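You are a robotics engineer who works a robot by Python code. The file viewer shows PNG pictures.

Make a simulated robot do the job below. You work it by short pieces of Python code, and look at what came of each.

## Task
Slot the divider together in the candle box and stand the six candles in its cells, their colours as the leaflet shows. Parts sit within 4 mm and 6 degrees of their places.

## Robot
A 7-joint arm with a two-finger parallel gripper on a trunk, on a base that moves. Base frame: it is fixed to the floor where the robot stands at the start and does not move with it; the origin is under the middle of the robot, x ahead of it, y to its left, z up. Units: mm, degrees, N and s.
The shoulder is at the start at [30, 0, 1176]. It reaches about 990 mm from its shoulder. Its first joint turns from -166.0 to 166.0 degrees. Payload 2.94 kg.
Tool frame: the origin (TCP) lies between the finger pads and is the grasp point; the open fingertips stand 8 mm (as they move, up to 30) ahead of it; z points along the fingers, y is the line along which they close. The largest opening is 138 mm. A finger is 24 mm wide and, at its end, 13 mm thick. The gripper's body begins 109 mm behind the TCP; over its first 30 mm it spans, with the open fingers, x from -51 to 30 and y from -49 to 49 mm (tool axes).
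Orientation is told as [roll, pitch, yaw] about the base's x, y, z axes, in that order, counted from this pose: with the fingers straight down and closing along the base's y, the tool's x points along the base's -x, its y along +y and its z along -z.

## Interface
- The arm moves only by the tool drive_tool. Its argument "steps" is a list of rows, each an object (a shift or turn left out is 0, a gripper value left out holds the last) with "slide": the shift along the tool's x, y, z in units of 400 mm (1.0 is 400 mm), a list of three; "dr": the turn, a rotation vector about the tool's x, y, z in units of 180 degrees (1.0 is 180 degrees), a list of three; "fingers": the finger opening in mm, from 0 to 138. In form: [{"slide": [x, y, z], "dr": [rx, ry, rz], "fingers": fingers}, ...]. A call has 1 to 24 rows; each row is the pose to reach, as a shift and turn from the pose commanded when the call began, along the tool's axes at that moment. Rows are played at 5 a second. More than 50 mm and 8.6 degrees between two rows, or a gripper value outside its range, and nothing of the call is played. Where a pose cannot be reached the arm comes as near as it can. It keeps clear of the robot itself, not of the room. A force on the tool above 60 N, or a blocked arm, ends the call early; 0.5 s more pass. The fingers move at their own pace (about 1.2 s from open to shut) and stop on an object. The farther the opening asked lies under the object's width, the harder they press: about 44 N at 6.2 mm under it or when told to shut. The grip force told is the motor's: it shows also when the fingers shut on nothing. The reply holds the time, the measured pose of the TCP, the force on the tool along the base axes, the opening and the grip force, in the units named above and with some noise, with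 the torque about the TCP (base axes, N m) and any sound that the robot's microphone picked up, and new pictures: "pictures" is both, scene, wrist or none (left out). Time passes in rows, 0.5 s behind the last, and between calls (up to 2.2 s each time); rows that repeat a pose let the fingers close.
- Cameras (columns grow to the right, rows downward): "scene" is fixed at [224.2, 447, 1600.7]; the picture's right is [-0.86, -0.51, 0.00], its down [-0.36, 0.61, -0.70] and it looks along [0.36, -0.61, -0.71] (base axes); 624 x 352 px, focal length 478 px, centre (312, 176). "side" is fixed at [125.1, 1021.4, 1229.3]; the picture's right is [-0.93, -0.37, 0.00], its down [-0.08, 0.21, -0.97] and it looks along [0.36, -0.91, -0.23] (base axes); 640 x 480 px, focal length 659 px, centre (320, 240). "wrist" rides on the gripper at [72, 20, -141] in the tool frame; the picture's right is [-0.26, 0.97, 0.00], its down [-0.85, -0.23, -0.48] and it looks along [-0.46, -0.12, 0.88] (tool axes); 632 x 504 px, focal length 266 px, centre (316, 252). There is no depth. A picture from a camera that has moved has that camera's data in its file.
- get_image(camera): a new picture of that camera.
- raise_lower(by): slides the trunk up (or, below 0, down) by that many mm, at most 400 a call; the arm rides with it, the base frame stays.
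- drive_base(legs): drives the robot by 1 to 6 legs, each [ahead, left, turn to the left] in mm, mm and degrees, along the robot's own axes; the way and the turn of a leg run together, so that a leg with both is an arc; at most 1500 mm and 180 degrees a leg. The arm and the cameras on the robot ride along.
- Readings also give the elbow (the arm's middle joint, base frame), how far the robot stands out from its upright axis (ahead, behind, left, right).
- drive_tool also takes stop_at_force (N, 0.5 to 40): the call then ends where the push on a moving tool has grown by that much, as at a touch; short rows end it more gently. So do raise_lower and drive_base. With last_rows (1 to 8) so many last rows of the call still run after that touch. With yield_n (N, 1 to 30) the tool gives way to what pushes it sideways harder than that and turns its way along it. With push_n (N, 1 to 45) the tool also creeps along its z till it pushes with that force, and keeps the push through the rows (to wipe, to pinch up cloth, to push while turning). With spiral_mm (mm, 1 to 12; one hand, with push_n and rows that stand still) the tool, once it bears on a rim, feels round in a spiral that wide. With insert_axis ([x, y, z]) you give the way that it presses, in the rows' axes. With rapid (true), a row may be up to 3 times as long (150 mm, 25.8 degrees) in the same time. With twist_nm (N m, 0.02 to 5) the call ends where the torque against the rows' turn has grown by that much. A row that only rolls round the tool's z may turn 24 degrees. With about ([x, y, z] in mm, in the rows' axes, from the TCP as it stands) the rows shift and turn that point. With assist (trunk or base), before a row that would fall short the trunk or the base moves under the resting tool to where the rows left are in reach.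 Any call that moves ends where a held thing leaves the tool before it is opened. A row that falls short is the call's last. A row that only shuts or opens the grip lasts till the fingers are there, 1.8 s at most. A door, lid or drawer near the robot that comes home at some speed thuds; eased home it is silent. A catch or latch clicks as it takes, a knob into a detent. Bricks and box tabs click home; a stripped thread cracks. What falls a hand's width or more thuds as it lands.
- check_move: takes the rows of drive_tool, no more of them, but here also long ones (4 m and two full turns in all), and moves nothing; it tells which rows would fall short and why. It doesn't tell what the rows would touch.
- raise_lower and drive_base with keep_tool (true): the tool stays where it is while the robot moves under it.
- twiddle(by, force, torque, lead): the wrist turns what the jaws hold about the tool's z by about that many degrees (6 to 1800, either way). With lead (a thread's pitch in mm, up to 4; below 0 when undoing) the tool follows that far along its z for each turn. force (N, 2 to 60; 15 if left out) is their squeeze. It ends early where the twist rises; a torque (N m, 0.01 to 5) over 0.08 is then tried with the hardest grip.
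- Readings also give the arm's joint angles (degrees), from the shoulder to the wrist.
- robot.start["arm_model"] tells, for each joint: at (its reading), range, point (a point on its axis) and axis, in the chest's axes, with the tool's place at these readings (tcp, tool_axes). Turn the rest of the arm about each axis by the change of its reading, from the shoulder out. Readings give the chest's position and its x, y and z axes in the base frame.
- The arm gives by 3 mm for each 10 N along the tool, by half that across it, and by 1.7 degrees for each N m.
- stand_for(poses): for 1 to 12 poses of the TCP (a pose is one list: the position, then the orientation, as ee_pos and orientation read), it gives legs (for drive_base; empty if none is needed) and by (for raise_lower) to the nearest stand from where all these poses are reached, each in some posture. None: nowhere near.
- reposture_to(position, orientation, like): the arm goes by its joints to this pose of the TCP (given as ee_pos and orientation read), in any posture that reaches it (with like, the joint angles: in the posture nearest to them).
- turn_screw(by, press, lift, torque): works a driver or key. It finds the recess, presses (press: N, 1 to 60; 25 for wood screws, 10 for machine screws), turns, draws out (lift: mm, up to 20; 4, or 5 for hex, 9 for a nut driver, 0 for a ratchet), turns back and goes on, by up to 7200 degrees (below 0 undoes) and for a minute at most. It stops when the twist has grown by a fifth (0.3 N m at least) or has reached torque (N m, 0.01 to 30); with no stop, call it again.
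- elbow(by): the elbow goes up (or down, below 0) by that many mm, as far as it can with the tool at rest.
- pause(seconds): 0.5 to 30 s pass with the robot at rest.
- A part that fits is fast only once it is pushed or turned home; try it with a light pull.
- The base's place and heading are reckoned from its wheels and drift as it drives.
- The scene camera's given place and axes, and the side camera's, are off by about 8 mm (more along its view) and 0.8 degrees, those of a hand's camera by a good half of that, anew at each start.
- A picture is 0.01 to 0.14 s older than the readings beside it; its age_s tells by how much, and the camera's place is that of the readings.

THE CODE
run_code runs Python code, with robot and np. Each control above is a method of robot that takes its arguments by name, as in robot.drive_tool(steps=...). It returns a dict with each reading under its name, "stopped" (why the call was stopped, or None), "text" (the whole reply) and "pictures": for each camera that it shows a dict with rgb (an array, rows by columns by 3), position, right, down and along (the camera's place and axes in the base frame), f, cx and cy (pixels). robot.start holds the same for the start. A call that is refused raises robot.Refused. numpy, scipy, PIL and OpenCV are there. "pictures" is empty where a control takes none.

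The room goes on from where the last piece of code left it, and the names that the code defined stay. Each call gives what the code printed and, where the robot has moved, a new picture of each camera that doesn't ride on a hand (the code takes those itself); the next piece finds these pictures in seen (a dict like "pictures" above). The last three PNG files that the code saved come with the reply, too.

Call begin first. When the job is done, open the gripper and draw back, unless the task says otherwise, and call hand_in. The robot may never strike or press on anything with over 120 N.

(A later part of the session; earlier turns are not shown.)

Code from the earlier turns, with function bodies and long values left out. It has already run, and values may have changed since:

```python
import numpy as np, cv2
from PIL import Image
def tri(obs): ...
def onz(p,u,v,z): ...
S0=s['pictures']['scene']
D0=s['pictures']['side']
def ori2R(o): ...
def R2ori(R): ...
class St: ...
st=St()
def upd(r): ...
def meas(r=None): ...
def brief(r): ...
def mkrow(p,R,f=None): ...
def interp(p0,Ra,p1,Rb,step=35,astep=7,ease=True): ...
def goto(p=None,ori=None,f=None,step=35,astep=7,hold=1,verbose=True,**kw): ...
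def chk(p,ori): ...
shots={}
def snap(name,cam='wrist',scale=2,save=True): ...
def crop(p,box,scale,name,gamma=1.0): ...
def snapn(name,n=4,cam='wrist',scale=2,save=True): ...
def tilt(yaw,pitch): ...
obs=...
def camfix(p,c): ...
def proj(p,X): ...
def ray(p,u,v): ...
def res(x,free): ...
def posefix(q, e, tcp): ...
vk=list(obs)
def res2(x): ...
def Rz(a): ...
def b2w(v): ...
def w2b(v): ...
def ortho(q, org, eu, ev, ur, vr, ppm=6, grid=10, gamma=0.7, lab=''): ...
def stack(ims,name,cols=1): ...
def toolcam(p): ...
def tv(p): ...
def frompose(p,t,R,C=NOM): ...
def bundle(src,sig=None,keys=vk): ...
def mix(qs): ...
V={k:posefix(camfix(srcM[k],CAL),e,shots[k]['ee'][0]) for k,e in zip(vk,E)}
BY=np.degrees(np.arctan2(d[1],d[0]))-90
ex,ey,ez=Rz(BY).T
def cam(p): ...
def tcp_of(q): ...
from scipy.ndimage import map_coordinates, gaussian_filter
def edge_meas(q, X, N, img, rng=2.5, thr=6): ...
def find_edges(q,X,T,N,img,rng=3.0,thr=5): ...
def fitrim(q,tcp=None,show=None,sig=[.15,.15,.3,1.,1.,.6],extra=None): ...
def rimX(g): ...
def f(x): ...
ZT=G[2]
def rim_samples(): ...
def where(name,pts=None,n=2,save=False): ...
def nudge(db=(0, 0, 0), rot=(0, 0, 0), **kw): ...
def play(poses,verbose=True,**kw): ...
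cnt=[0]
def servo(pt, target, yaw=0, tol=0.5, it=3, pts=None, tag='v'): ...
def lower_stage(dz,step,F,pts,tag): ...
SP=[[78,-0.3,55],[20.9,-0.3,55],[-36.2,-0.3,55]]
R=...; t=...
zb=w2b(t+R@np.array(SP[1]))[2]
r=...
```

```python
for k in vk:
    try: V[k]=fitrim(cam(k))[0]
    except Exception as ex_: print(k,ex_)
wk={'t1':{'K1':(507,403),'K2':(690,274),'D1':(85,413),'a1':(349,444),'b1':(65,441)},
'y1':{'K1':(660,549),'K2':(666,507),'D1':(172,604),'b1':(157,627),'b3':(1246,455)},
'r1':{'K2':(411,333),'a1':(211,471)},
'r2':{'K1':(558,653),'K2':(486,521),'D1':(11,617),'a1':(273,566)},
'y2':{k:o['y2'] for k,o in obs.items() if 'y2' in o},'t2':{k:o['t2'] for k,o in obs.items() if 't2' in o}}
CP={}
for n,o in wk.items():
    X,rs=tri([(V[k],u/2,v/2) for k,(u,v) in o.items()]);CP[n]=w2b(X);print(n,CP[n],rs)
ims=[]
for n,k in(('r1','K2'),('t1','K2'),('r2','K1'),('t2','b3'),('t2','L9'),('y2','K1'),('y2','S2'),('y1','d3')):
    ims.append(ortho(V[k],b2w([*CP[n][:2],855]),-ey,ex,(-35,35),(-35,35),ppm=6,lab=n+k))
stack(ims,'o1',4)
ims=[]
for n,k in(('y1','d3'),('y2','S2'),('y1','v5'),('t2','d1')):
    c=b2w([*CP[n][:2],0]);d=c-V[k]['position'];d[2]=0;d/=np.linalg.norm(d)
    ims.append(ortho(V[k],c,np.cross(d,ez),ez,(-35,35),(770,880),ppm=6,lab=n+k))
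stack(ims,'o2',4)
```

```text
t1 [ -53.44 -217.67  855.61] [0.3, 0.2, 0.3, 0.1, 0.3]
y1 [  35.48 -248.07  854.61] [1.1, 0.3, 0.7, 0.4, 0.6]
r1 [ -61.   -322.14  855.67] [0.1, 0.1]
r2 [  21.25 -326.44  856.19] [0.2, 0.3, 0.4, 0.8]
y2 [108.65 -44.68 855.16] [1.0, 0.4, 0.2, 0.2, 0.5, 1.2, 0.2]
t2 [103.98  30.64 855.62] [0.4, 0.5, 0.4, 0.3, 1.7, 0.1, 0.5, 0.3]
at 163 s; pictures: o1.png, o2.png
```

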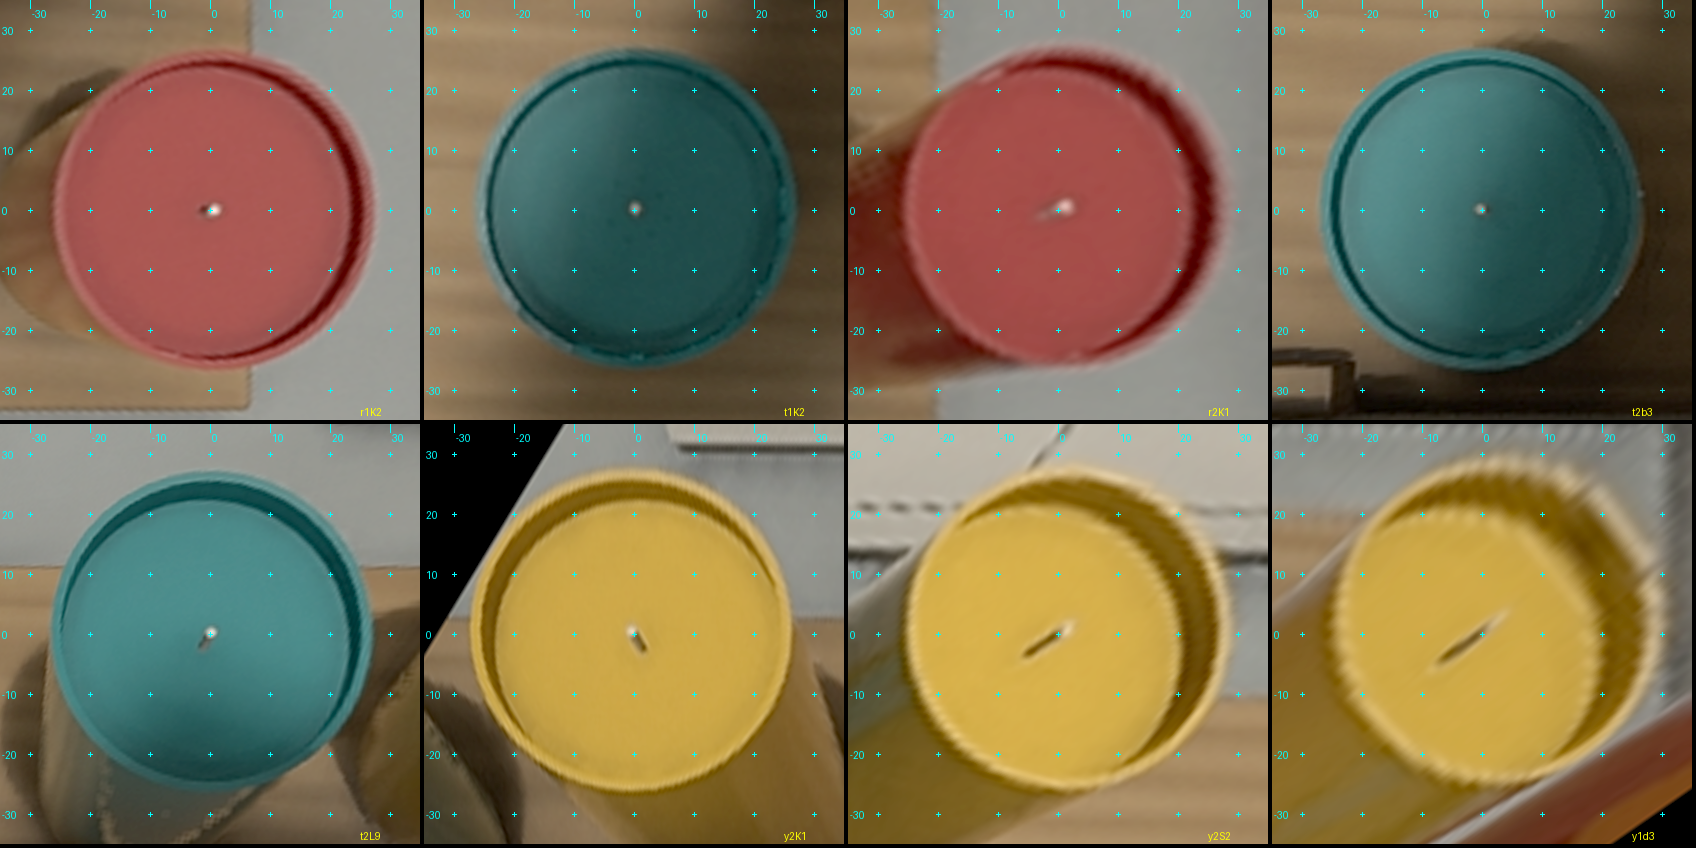

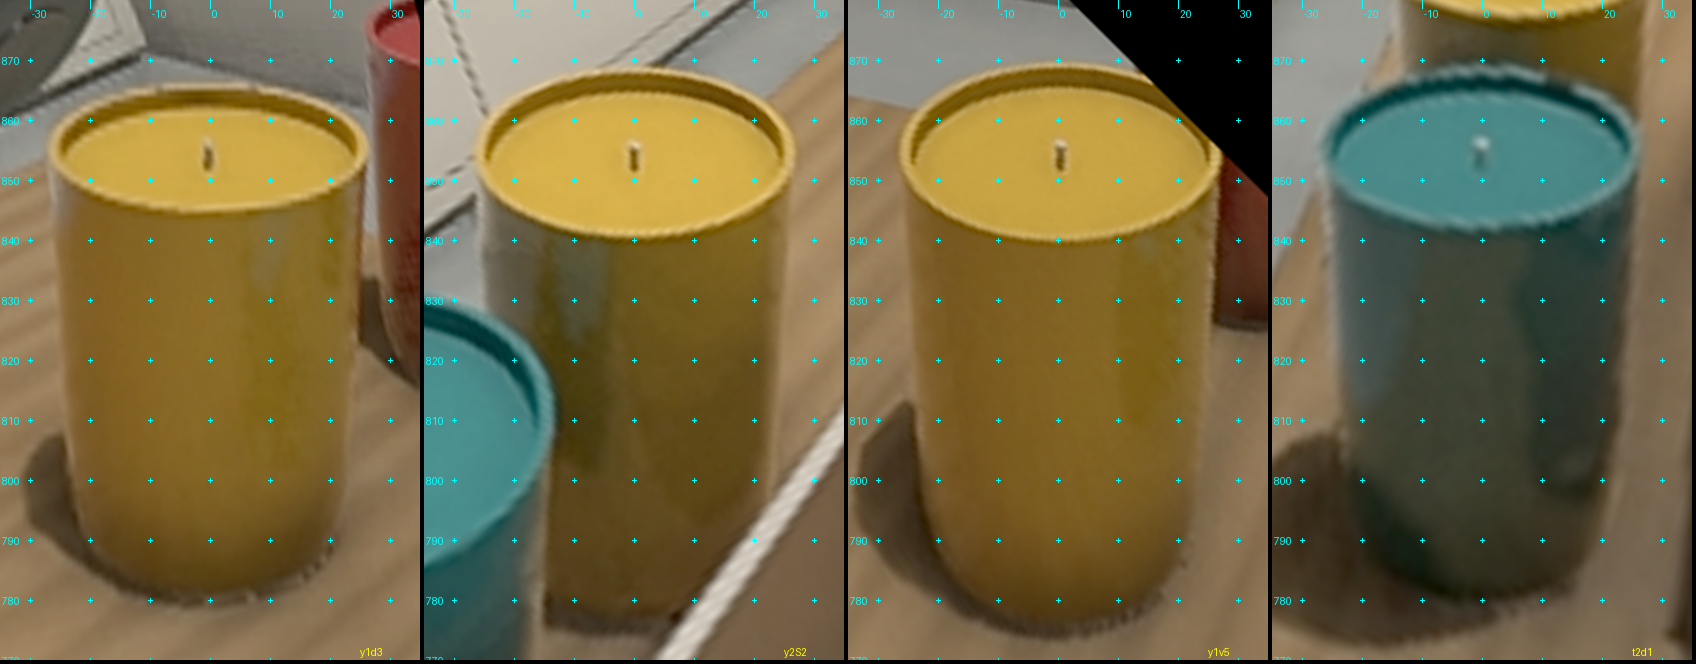

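```python
ZR=855.7
BIAS=np.array([2.3,0.8,0])
def circ(q,c,ez_plane,eu,ev,rng=4):
    # best centre (in plane coords) of the candle rim near 3D point c; colour gradient at r=26.5
    img=q['rgb'].astype(float);th=np.radians(np.arange(0,360,4.));D=np.cos(th)[:,None]*np.array(eu)+np.sin(th)[:,None]*np.array(ev)
    def samp(X):
        uv=proj(q,X)-0.5
        return np.stack([map_coordinates(img[...,k],[uv[...,1],uv[...,0]],order=1,mode='nearest') for k in range(3)],-1)
    best=np.zeros(2)
    for R_,stp in((rng,0.5),(0.6,0.1)):
        g=np.arange(-R_,R_+1e-6,stp);O=np.stack(np.meshgrid(g,g),-1).reshape(-1,2)+best
        C=np.array(c)+O[:,:1]*np.array(eu)+O[:,1:]*np.array(ev)
        a=samp(C[:,None]+D*25.7);b=samp(C[:,None]+D*27.3);i_=samp(C[:,None]+D*24.1)
        sc=(np.sqrt(np.linalg.norm(a-b,axis=-1))+np.sqrt(np.clip((a-i_).sum(-1)/1.7,0,None))).mean(1)
        best=O[sc.argmax()]
    return best,sc.max()
def wick(q,c,eu,ev,rng=6):
    g=np.arange(-rng,rng+.01,0.1);U,W=np.meshgrid(g,g)
    uv=proj(q,np.array(c)+U[...,None]*np.array(eu)+W[...,None]*np.array(ev))-0.5
    a=map_coordinates(q['rgb'].min(2).astype(float),[uv[...,1],uv[...,0]],order=3)
    a=gaussian_filter(a,4)-gaussian_filter(a,20)
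    i=np.unravel_index(a.argmax(),a.shape);return np.array([U[i],W[i]]),a.max()
def candle_in_tool(p,zt):
    q=tv(p);c,sc=circ(q,[0,0,zt],None,[1,0,0],[0,1,0]);w,ws=wick(q,[0,0,zt],[1,0,0],[0,1,0])
    print('  candle in tool: rim',c,round(sc,1),'wick',w,round(ws,1))
    return c,w
def hover_pick(n,yaw,f=72):
    c=np.array([*CP[n][:2],0])+BIAS
    if st.cp[2]<915: nudge([0,0,925-st.cp[2]],verbose=False,hold=0)
    goto(b2w(c+[0,0,925]),[0,0,BY+yaw],f=f,verbose=False,hold=1)
    r=goto(b2w(c+[0,0,895]),[0,0,BY+yaw],step=12,hold=3)
    for i in range(3):
        cnt[0]+=1;nm='p%d'%cnt[0];p=snapn(nm,n=2,save=False)
        t,R=tcp_of(cam(p));zt=t[2]-ZR
        cc,w=candle_in_tool(p,zt)
        e=(Rz(-BY)@R@np.array([cc[0],cc[1]+0.3,zt]))[:2];print('  offset (box)',e)
        if np.abs(e).max()<0.9 or i==2: break
        nudge([*(e*0.85),0],verbose=False,hold=3)
    stack([ortho(tv(p),[0,0,zt],[0,-1,0],[-1,0,0],(-70,70),(-60,60),ppm=5)],'o1')
    return p
hover_pick('r2',-45)
print(st.last['elbow'])
snap('v');
```

```text
t 166.2 pos [586.3, -414.6, 894.5] ori [0.2, 0.2, -54.7] F [1.0, 0.2, 0.0] M [0.0, 0.02, -0.01] gap 71.8 gf 0.0 stop None
   >> mean force: [0.03, 0.47, -0.26]
   >> joints allow a turn about the tool's z of: [170.0, -190.0]
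  candle in tool: rim [-0.8  0.4] 11.0 wick [-0.8  0.3] 58.6
  offset (box) [1.04 0.14]
  candle in tool: rim [0.3 0.6] 10.9 wick [0.3 0.5] 45.4
  offset (box) [0.41 1.01]
  candle in tool: rim [-0.7 -1.1] 10.5 wick [-0.6 -1.3] 32.4
  offset (box) [-0.1  -0.88]
[330.9, -187.6, 1242.7]
at 168 s; pictures: scene, side, o1.png, v.png
```

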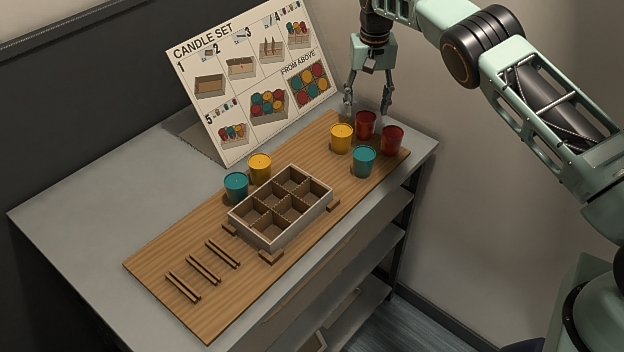

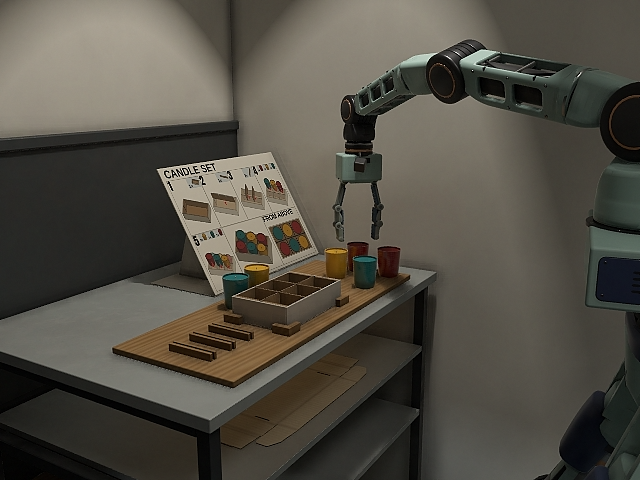

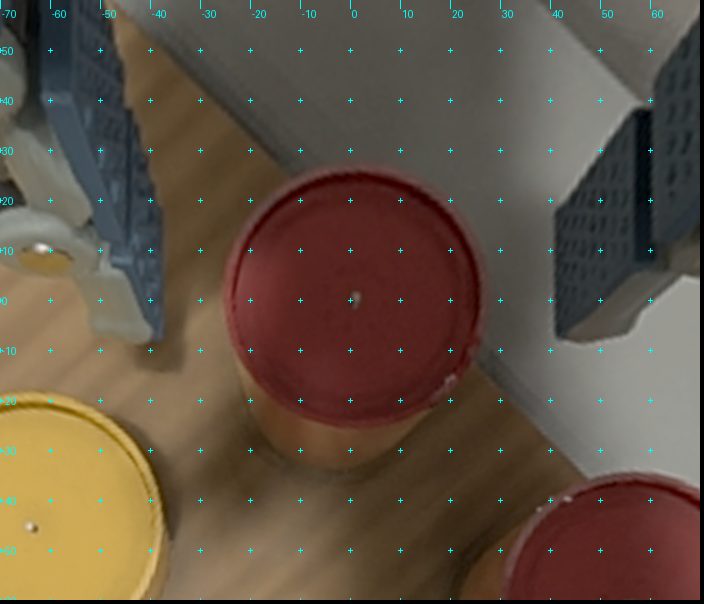

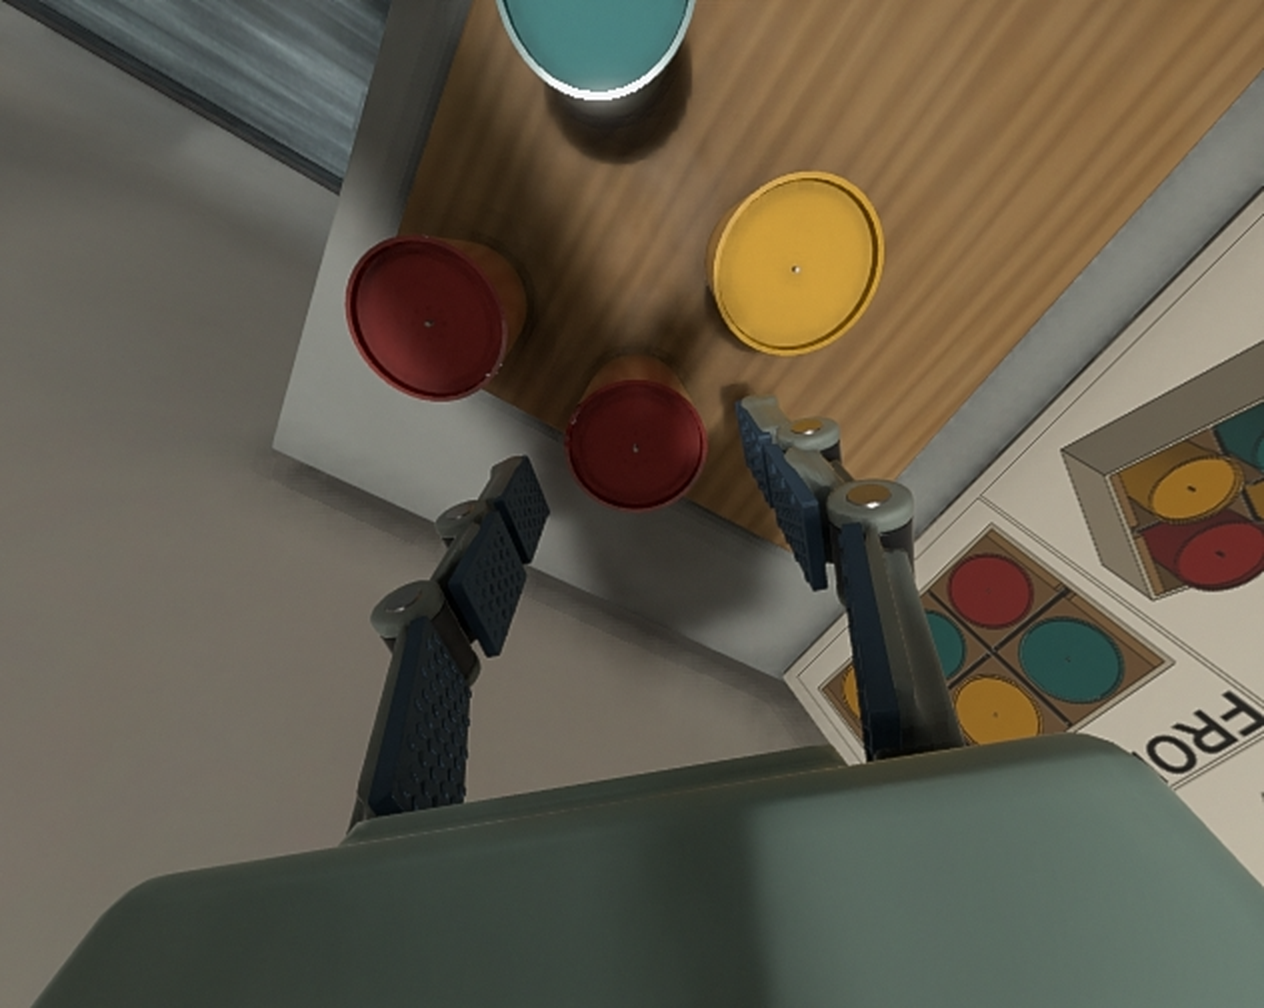

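```python
def grip_candle(zt=871):
    r=nudge([0,0,zt-st.cp[2]],step=6,stop_at_force=5)
    assert not r['stopped']
    goto(f=58,hold=2,verbose=False)
    r=goto(f=48.5,hold=5)
    cnt[0]+=1;p=snapn('p%d'%cnt[0],n=2,save=False);t,R=tcp_of(cam(p));st.zt=t[2]-ZR;print('rim at tool z',st.zt)
    candle_in_tool(p,st.zt)
    assert 48<r['finger_gap']<55 and r['finger_force']>8
    r=nudge([0,0,12],step=3,hold=4)
    cnt[0]+=1;p2=snapn('p%d'%cnt[0],n=2,save=False)
    st.cc,w=candle_in_tool(p2,st.zt)
    stack([ortho(tv(a),[0,0,st.zt],[0,-1,0],[-1,0,0],(-55,55),(-50,50),ppm=6) for a in(p,p2)],'o1',2)
chk(st.cp+[0,0,-24],st.cR)
grip_candle()
```

```text
every row is in reach
t 169.7 pos [588.9, -414.2, 872.2] ori [0.2, 0.2, -54.7] F [0.9, -0.2, 0.3] M [0.01, -0.02, -0.01] gap 71.8 gf 0.0 stop None
   >> mean force: [0.07, 0.32, -0.03]
   >> joints allow a turn about the tool's z of: [170.0, -190.0]
t 172.5 pos [588.6, -414.4, 872.4] ori [0.1, 0.2, -54.7] F [-0.5, 0.7, -0.3] M [0.02, -0.03, -0.03] gap 52.3 gf 21.0 stop None
   >> mean force: [-0.23, -0.15, 0.06]
   >> joints allow a turn about the tool's z of: [170.0, -190.0]
rim at tool z 15.883577306698498
  candle in tool: rim [-1.  -0.1] 9.5 wick [-0.9 -0.4] 47.4
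t 174.4 pos [589.3, -414.4, 883.1] ori [0.1, 0.2, -54.7] F [0.0, -0.8, -2.1] M [-0.01, 0.0, -0.04] gap 52.3 gf 20.3 stop None
   >> mean force: [-0.02, -0.19, -1.35]
   >> joints allow a turn about the tool's z of: [170.0, -190.0]
  candle in tool: rim [-1.  -0.1] 9.4 wick [-0.9 -0.4] 43.4
at 174 s; pictures: scene, side, o1.png
```

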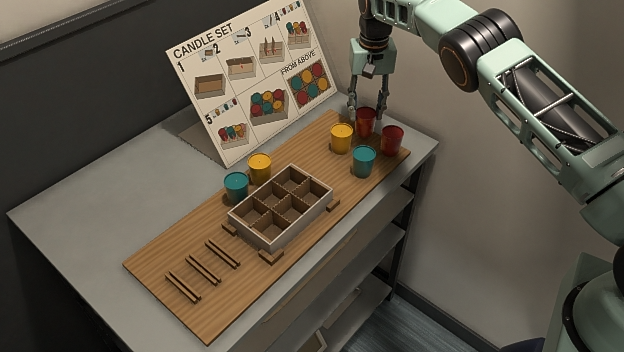

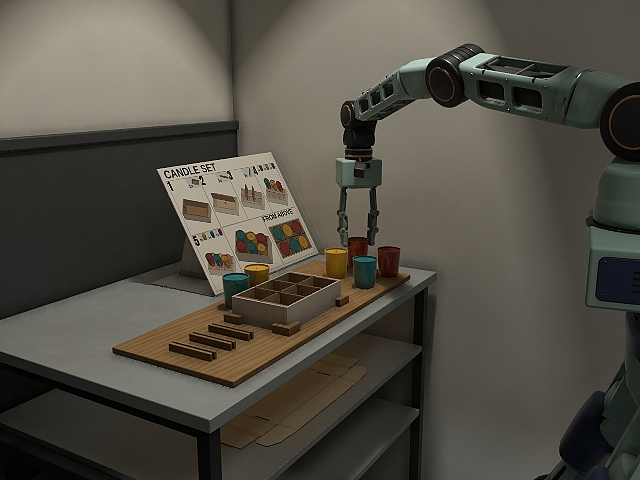

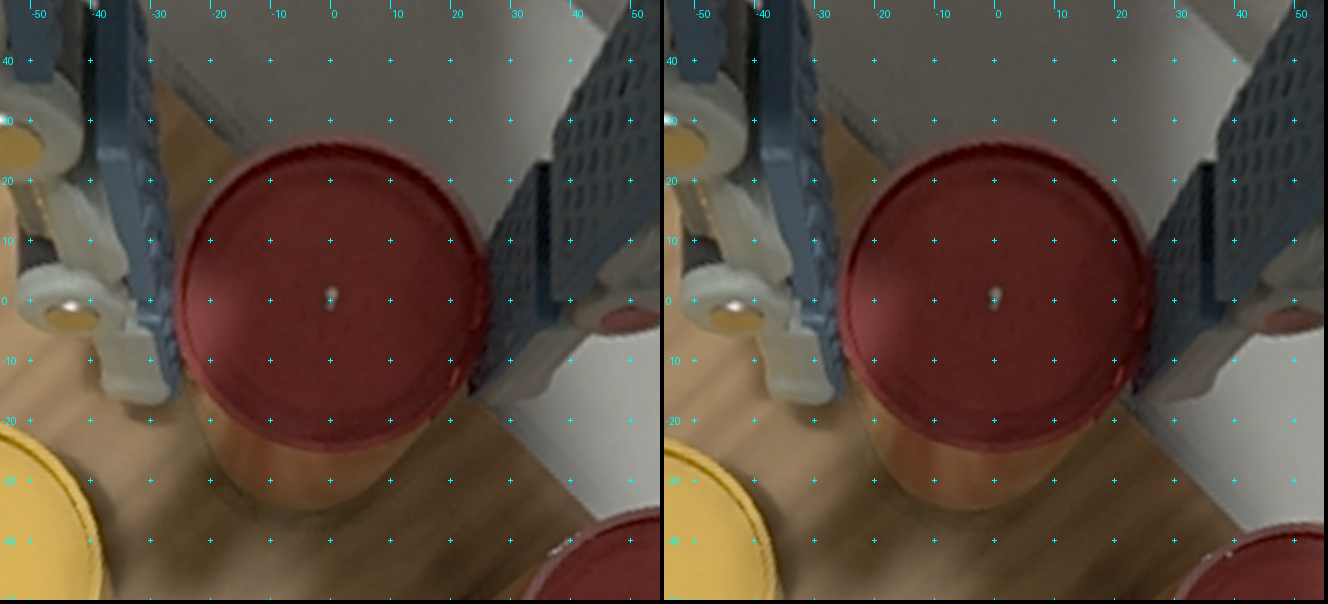

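```python
def carry(cell,yaw=-45):
    nudge([0,0,965-st.cp[2]],step=18,verbose=False,hold=0)
    off=Rz(-BY)@ori2R([0,0,BY+yaw])@np.array([st.cc[0],st.cc[1],0])
    c=np.array([*cell,0.])+BIAS-off
    r=goto(b2w(c+[0,0,965]),[0,0,BY+yaw],step=22,astep=5,verbose=False,hold=1)
    assert not r['stopped']
    r=goto(b2w(c+[0,0,927]),[0,0,BY+yaw],step=10,hold=3)
    assert not r['stopped']
    cnt[0]+=1;p=snapn('p%d'%cnt[0],n=2,save=False);st.cc,w=candle_in_tool(p,st.zt)
    st.CPt=[[*st.cc,st.zt],[*st.cc,st.zt+63]]
    t,R=servo(st.CPt[0],cell,yaw=yaw,tol=0.7,pts=st.CPt)
    snap('v')
carry((30,-60))
```

```text
t 181.0 pos [641.5, -153.8, 927.3] ori [0.1, 0.2, -54.7] F [0.3, 0.0, -1.6] M [0.04, 0.0, 0.01] gap 52.3 gf 20.9 stop None
   >> mean force: [-0.19, -0.13, -1.55]
   >> joints allow a turn about the tool's z of: [160.0, -230.0]
  candle in tool: rim [-1.3 -0.4] 11.4 wick [-0.7 -0.3] 37.1
v21 tcp(box) [ 29.94 -59.89 927.22] ori(box) [  0.12   0.17 -44.94] | cmd [ 31.66 -58.42 927.  ] | e [-0.    0.02 -0.11 -0.52  0.48 -0.  ] 114 0.0
     [np.float64(-1.3000000000000003), np.float64(-0.40000000000000013), np.float64(15.883577306698498)] -> [ 30.57 -61.04 911.33]
     [np.float64(-1.3000000000000003), np.float64(-0.40000000000000013), np.float64(78.8835773066985)] -> [ 30.53 -60.81 848.34]
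   err [-0.57  1.04] [-0.2  -0.04 -0.06]
v22 tcp(box) [ 29.45 -59.07 926.8 ] ori(box) [  0.08   0.18 -44.93] | cmd [ 31.21 -57.59 927.  ] | e [-0.03  0.02 -0.12 -1.44  0.27 -0.58] 114 0.0
     [np.float64(-1.3000000000000003), np.float64(-0.40000000000000013), np.float64(15.883577306698498)] -> [ 30.07 -60.22 910.92]
     [np.float64(-1.3000000000000003), np.float64(-0.40000000000000013), np.float64(78.8835773066985)] -> [ 30.   -60.02 847.92]
   err [-0.07  0.22] [-0.19 -0.07 -0.07]
at 182 s; pictures: scene, side, v.png
```

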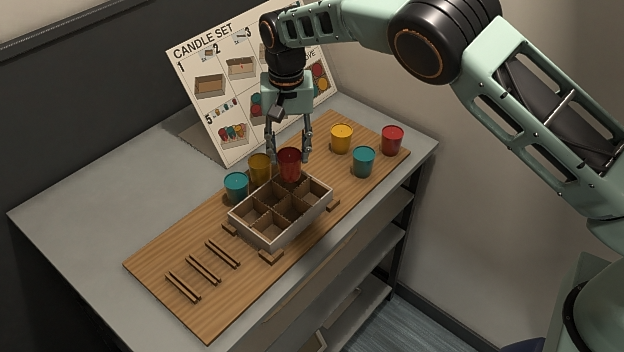

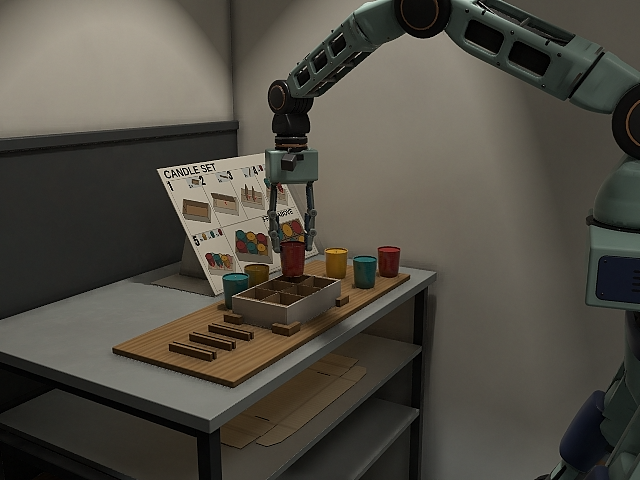

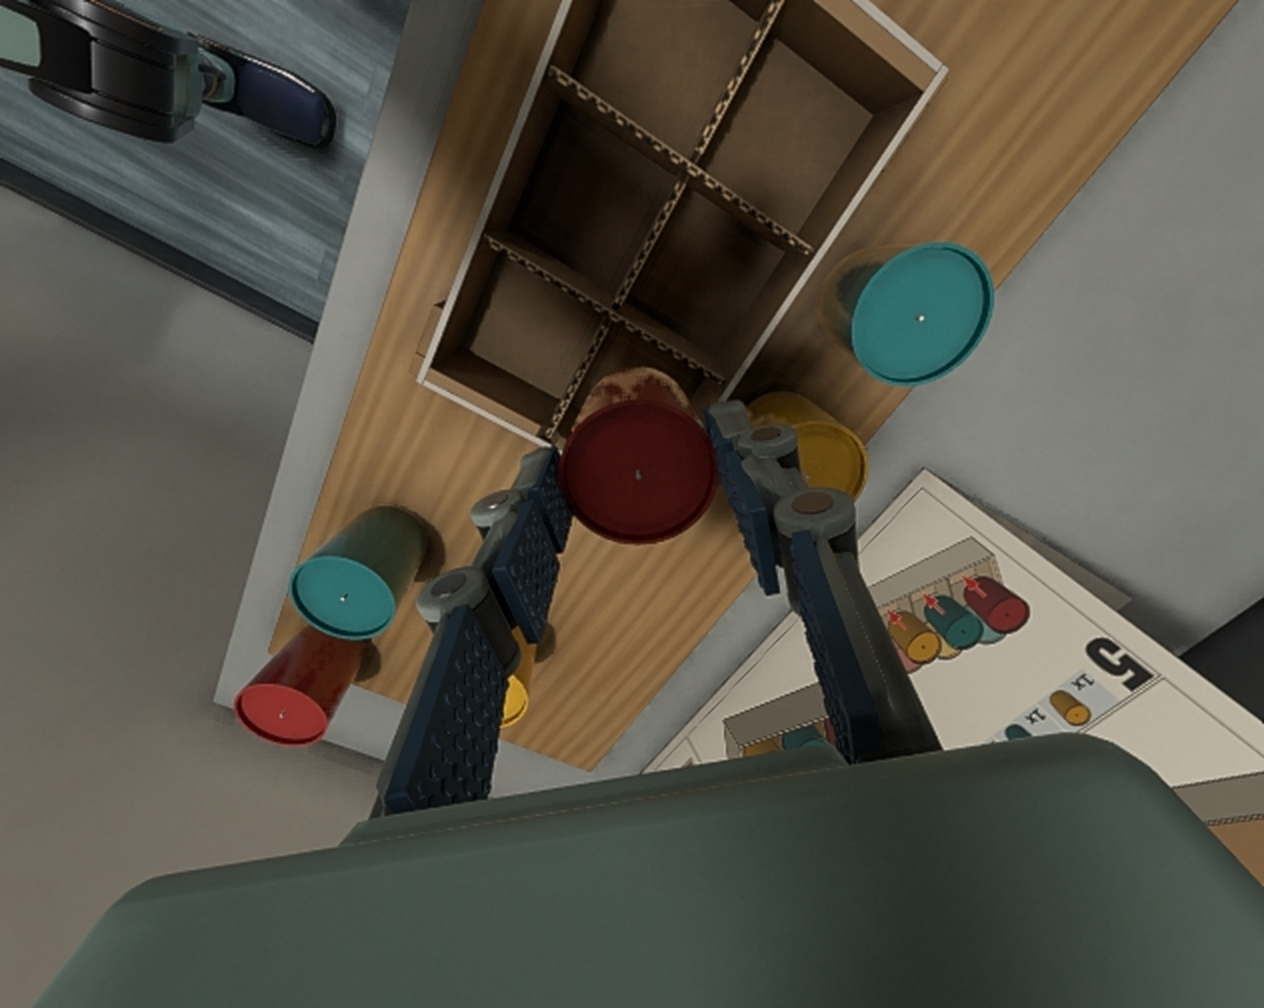

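```python
def set_down(cell,yaw=-45):
    zfin=796+63+st.zt
    r=nudge([0,0,zfin+6-st.cp[2]],step=4,stop_at_force=4)
    assert not r['stopped']
    t,R=servo(st.CPt[0],cell,yaw=yaw,tol=0.8,it=2)
    r=nudge([0,0,-9],step=0.9,stop_at_force=3)
    cnt[0]+=1;t,R=where('v%d'%cnt[0]);pb=w2b(t+R@np.array(st.CPt[1]));print('  foot',pb)
    candle_in_tool(shots['v%d'%cnt[0]],st.zt)
    assert r['stopped'] and pb[2]<797.5
    r=goto(f=62,hold=4)
    r=nudge([0,0,28],step=5,stop_at_force=4)
    assert not r['stopped']
    cnt[0]+=1;nm='v%d'%cnt[0];where(nm,save=True)
    c,sc=circ(V[nm],b2w([*cell,859]),None,ex,ey);w,ws=wick(V[nm],b2w([*cell,859]),ex,ey);print('  placed off by',c,w)
set_down((30,-60))
```

```text
t 185.1 pos [639.9, -152.5, 880.7] ori [0.1, 0.2, -54.7] F [0.0, -0.1, -2.2] M [0.01, 0.02, 0.01] gap 52.3 gf 21.1 stop None
   >> mean force: [0.11, 0.26, -1.27]
   >> joints allow a turn about the tool's z of: [160.0, -240.0]
v23 tcp(box) [ 29.15 -58.6  881.31] ori(box) [  0.13   0.2  -44.91] | cmd [ 31.21 -57.59 880.88] | e [ 0.    0.01 -0.05 -0.24  0.34  0.88] 96 0.01
   err [ 0.23 -0.27] [-0.24 -0.05 -0.09]
t 187.8 pos [641.0, -152.5, 873.7] ori [0.1, 0.2, -54.7] F [-0.6, 0.1, 0.2] M [-0.02, -0.01, 0.02] gap 52.3 gf 21.2 stop stopped in row 11: the force on the tool changed by as much as was asked; the commanded pose now lies on the row's line, as far along as the tool got
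   >> joints allow a turn about the tool's z of: [160.0, -240.0]
   >> stopped in row 11: the force on the tool changed by as much as was asked; the commanded pose now lies on the row's line, as far along as the tool got
v24 tcp(box) [ 31.71 -57.73 872.93] ori(box) [ -1.75   1.94 -44.94] | cmd [ 31.21 -57.59 873.7 ] | e [ 0.32  2.5  -0.12  2.    0.85 -0.52] 106 0.02
  foot [ 28.75 -58.75 794.09]
  candle in tool: rim [-1.3 -0.6] 9.1 wick [-0.6 -0.3] 29.2
t 189.2 pos [641.0, -152.5, 873.7] ori [0.1, 0.2, -54.7] F [0.1, -0.7, 0.0] M [0.02, 0.0, -0.01] gap 62.4 gf 0.0 stop None
   >> mean force: [0.04, 0.24, -0.02]
   >> joints allow a turn about the tool's z of: [160.0, -240.0]
t 191.2 pos [641.0, -152.6, 901.8] ori [0.1, 0.2, -54.7] F [0.0, 0.3, -1.0] M [0.01, 0.01, 0.04] gap 62.4 gf 0.4 stop None
   >> mean force: [-0.11, 0.07, -0.08]
   >> joints allow a turn about the tool's z of: [160.0, -240.0]
v25 tcp(box) [ 33.03 -57.72 900.68] ori(box) [ -1.9    2.28 -45.  ] | cmd [ 31.21 -57.59 901.7 ] | e [ 0.55  2.87 -0.12  2.91  0.53 -1.38] 130 0.12
  placed off by [0.3 2.1] [0.4 1.7]
at 191 s; pictures: scene, side, v25.png
```

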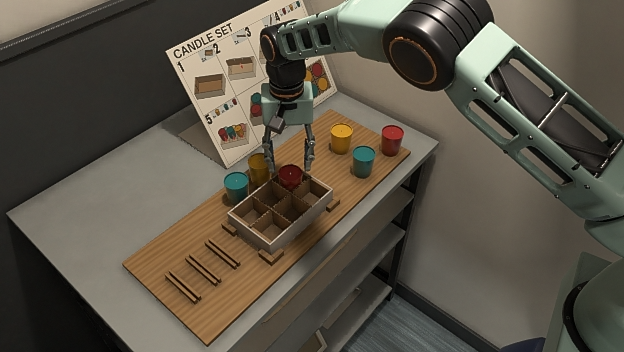

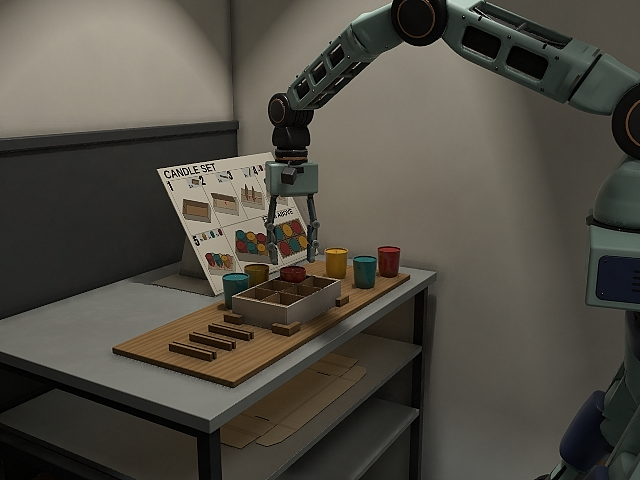

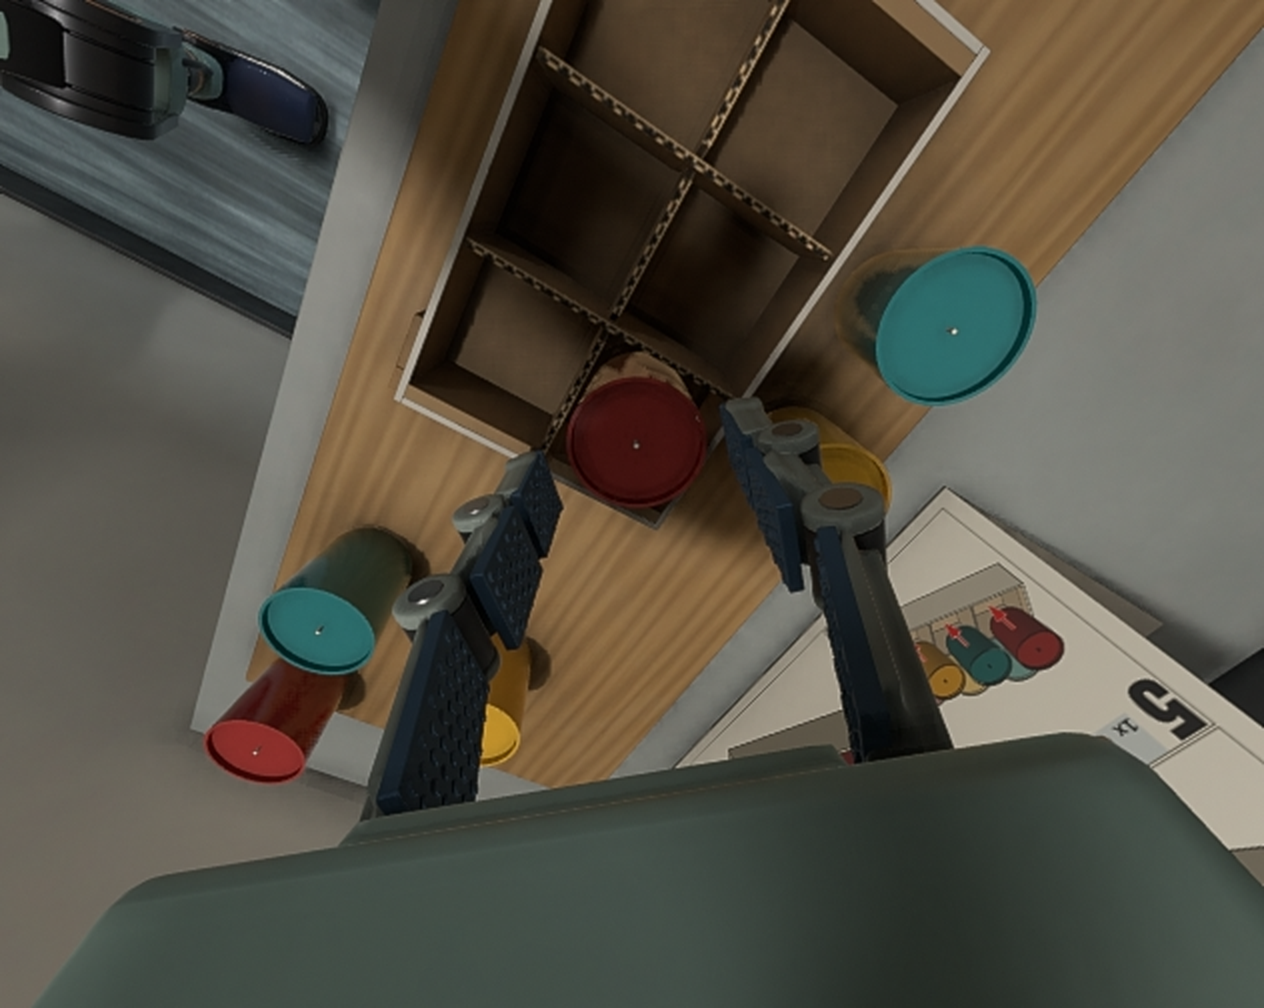

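```python
pS=snapn('sc1',n=3,cam='scene',save=False);pD=snapn('sd1',n=3,cam='side',save=False)
def cr(p,box,sc,g=0.7):
    a=(255*(p['rgb']/255.)**g).astype(np.uint8);im=Image.fromarray(a).crop(box);return im.resize((im.width*sc,im.height*sc),Image.BICUBIC)
stack([cr(D0,(220,255,360,345),6),cr(pD,(220,255,360,345),6),cr(S0,(210,150,350,275),6),cr(pS,(210,150,350,275),6)],'o1',2)
q=cam('v25')
stack([ortho(q,b2w([0,0,ZT]),-ey,ex,(-105,105),(-75,75),ppm=6),ortho(cam('v22'),b2w([0,0,ZT]),-ey,ex,(-105,105),(-75,75),ppm=6)],'o2')
```

```text
at 191 s; pictures: o1.png, o2.png
```

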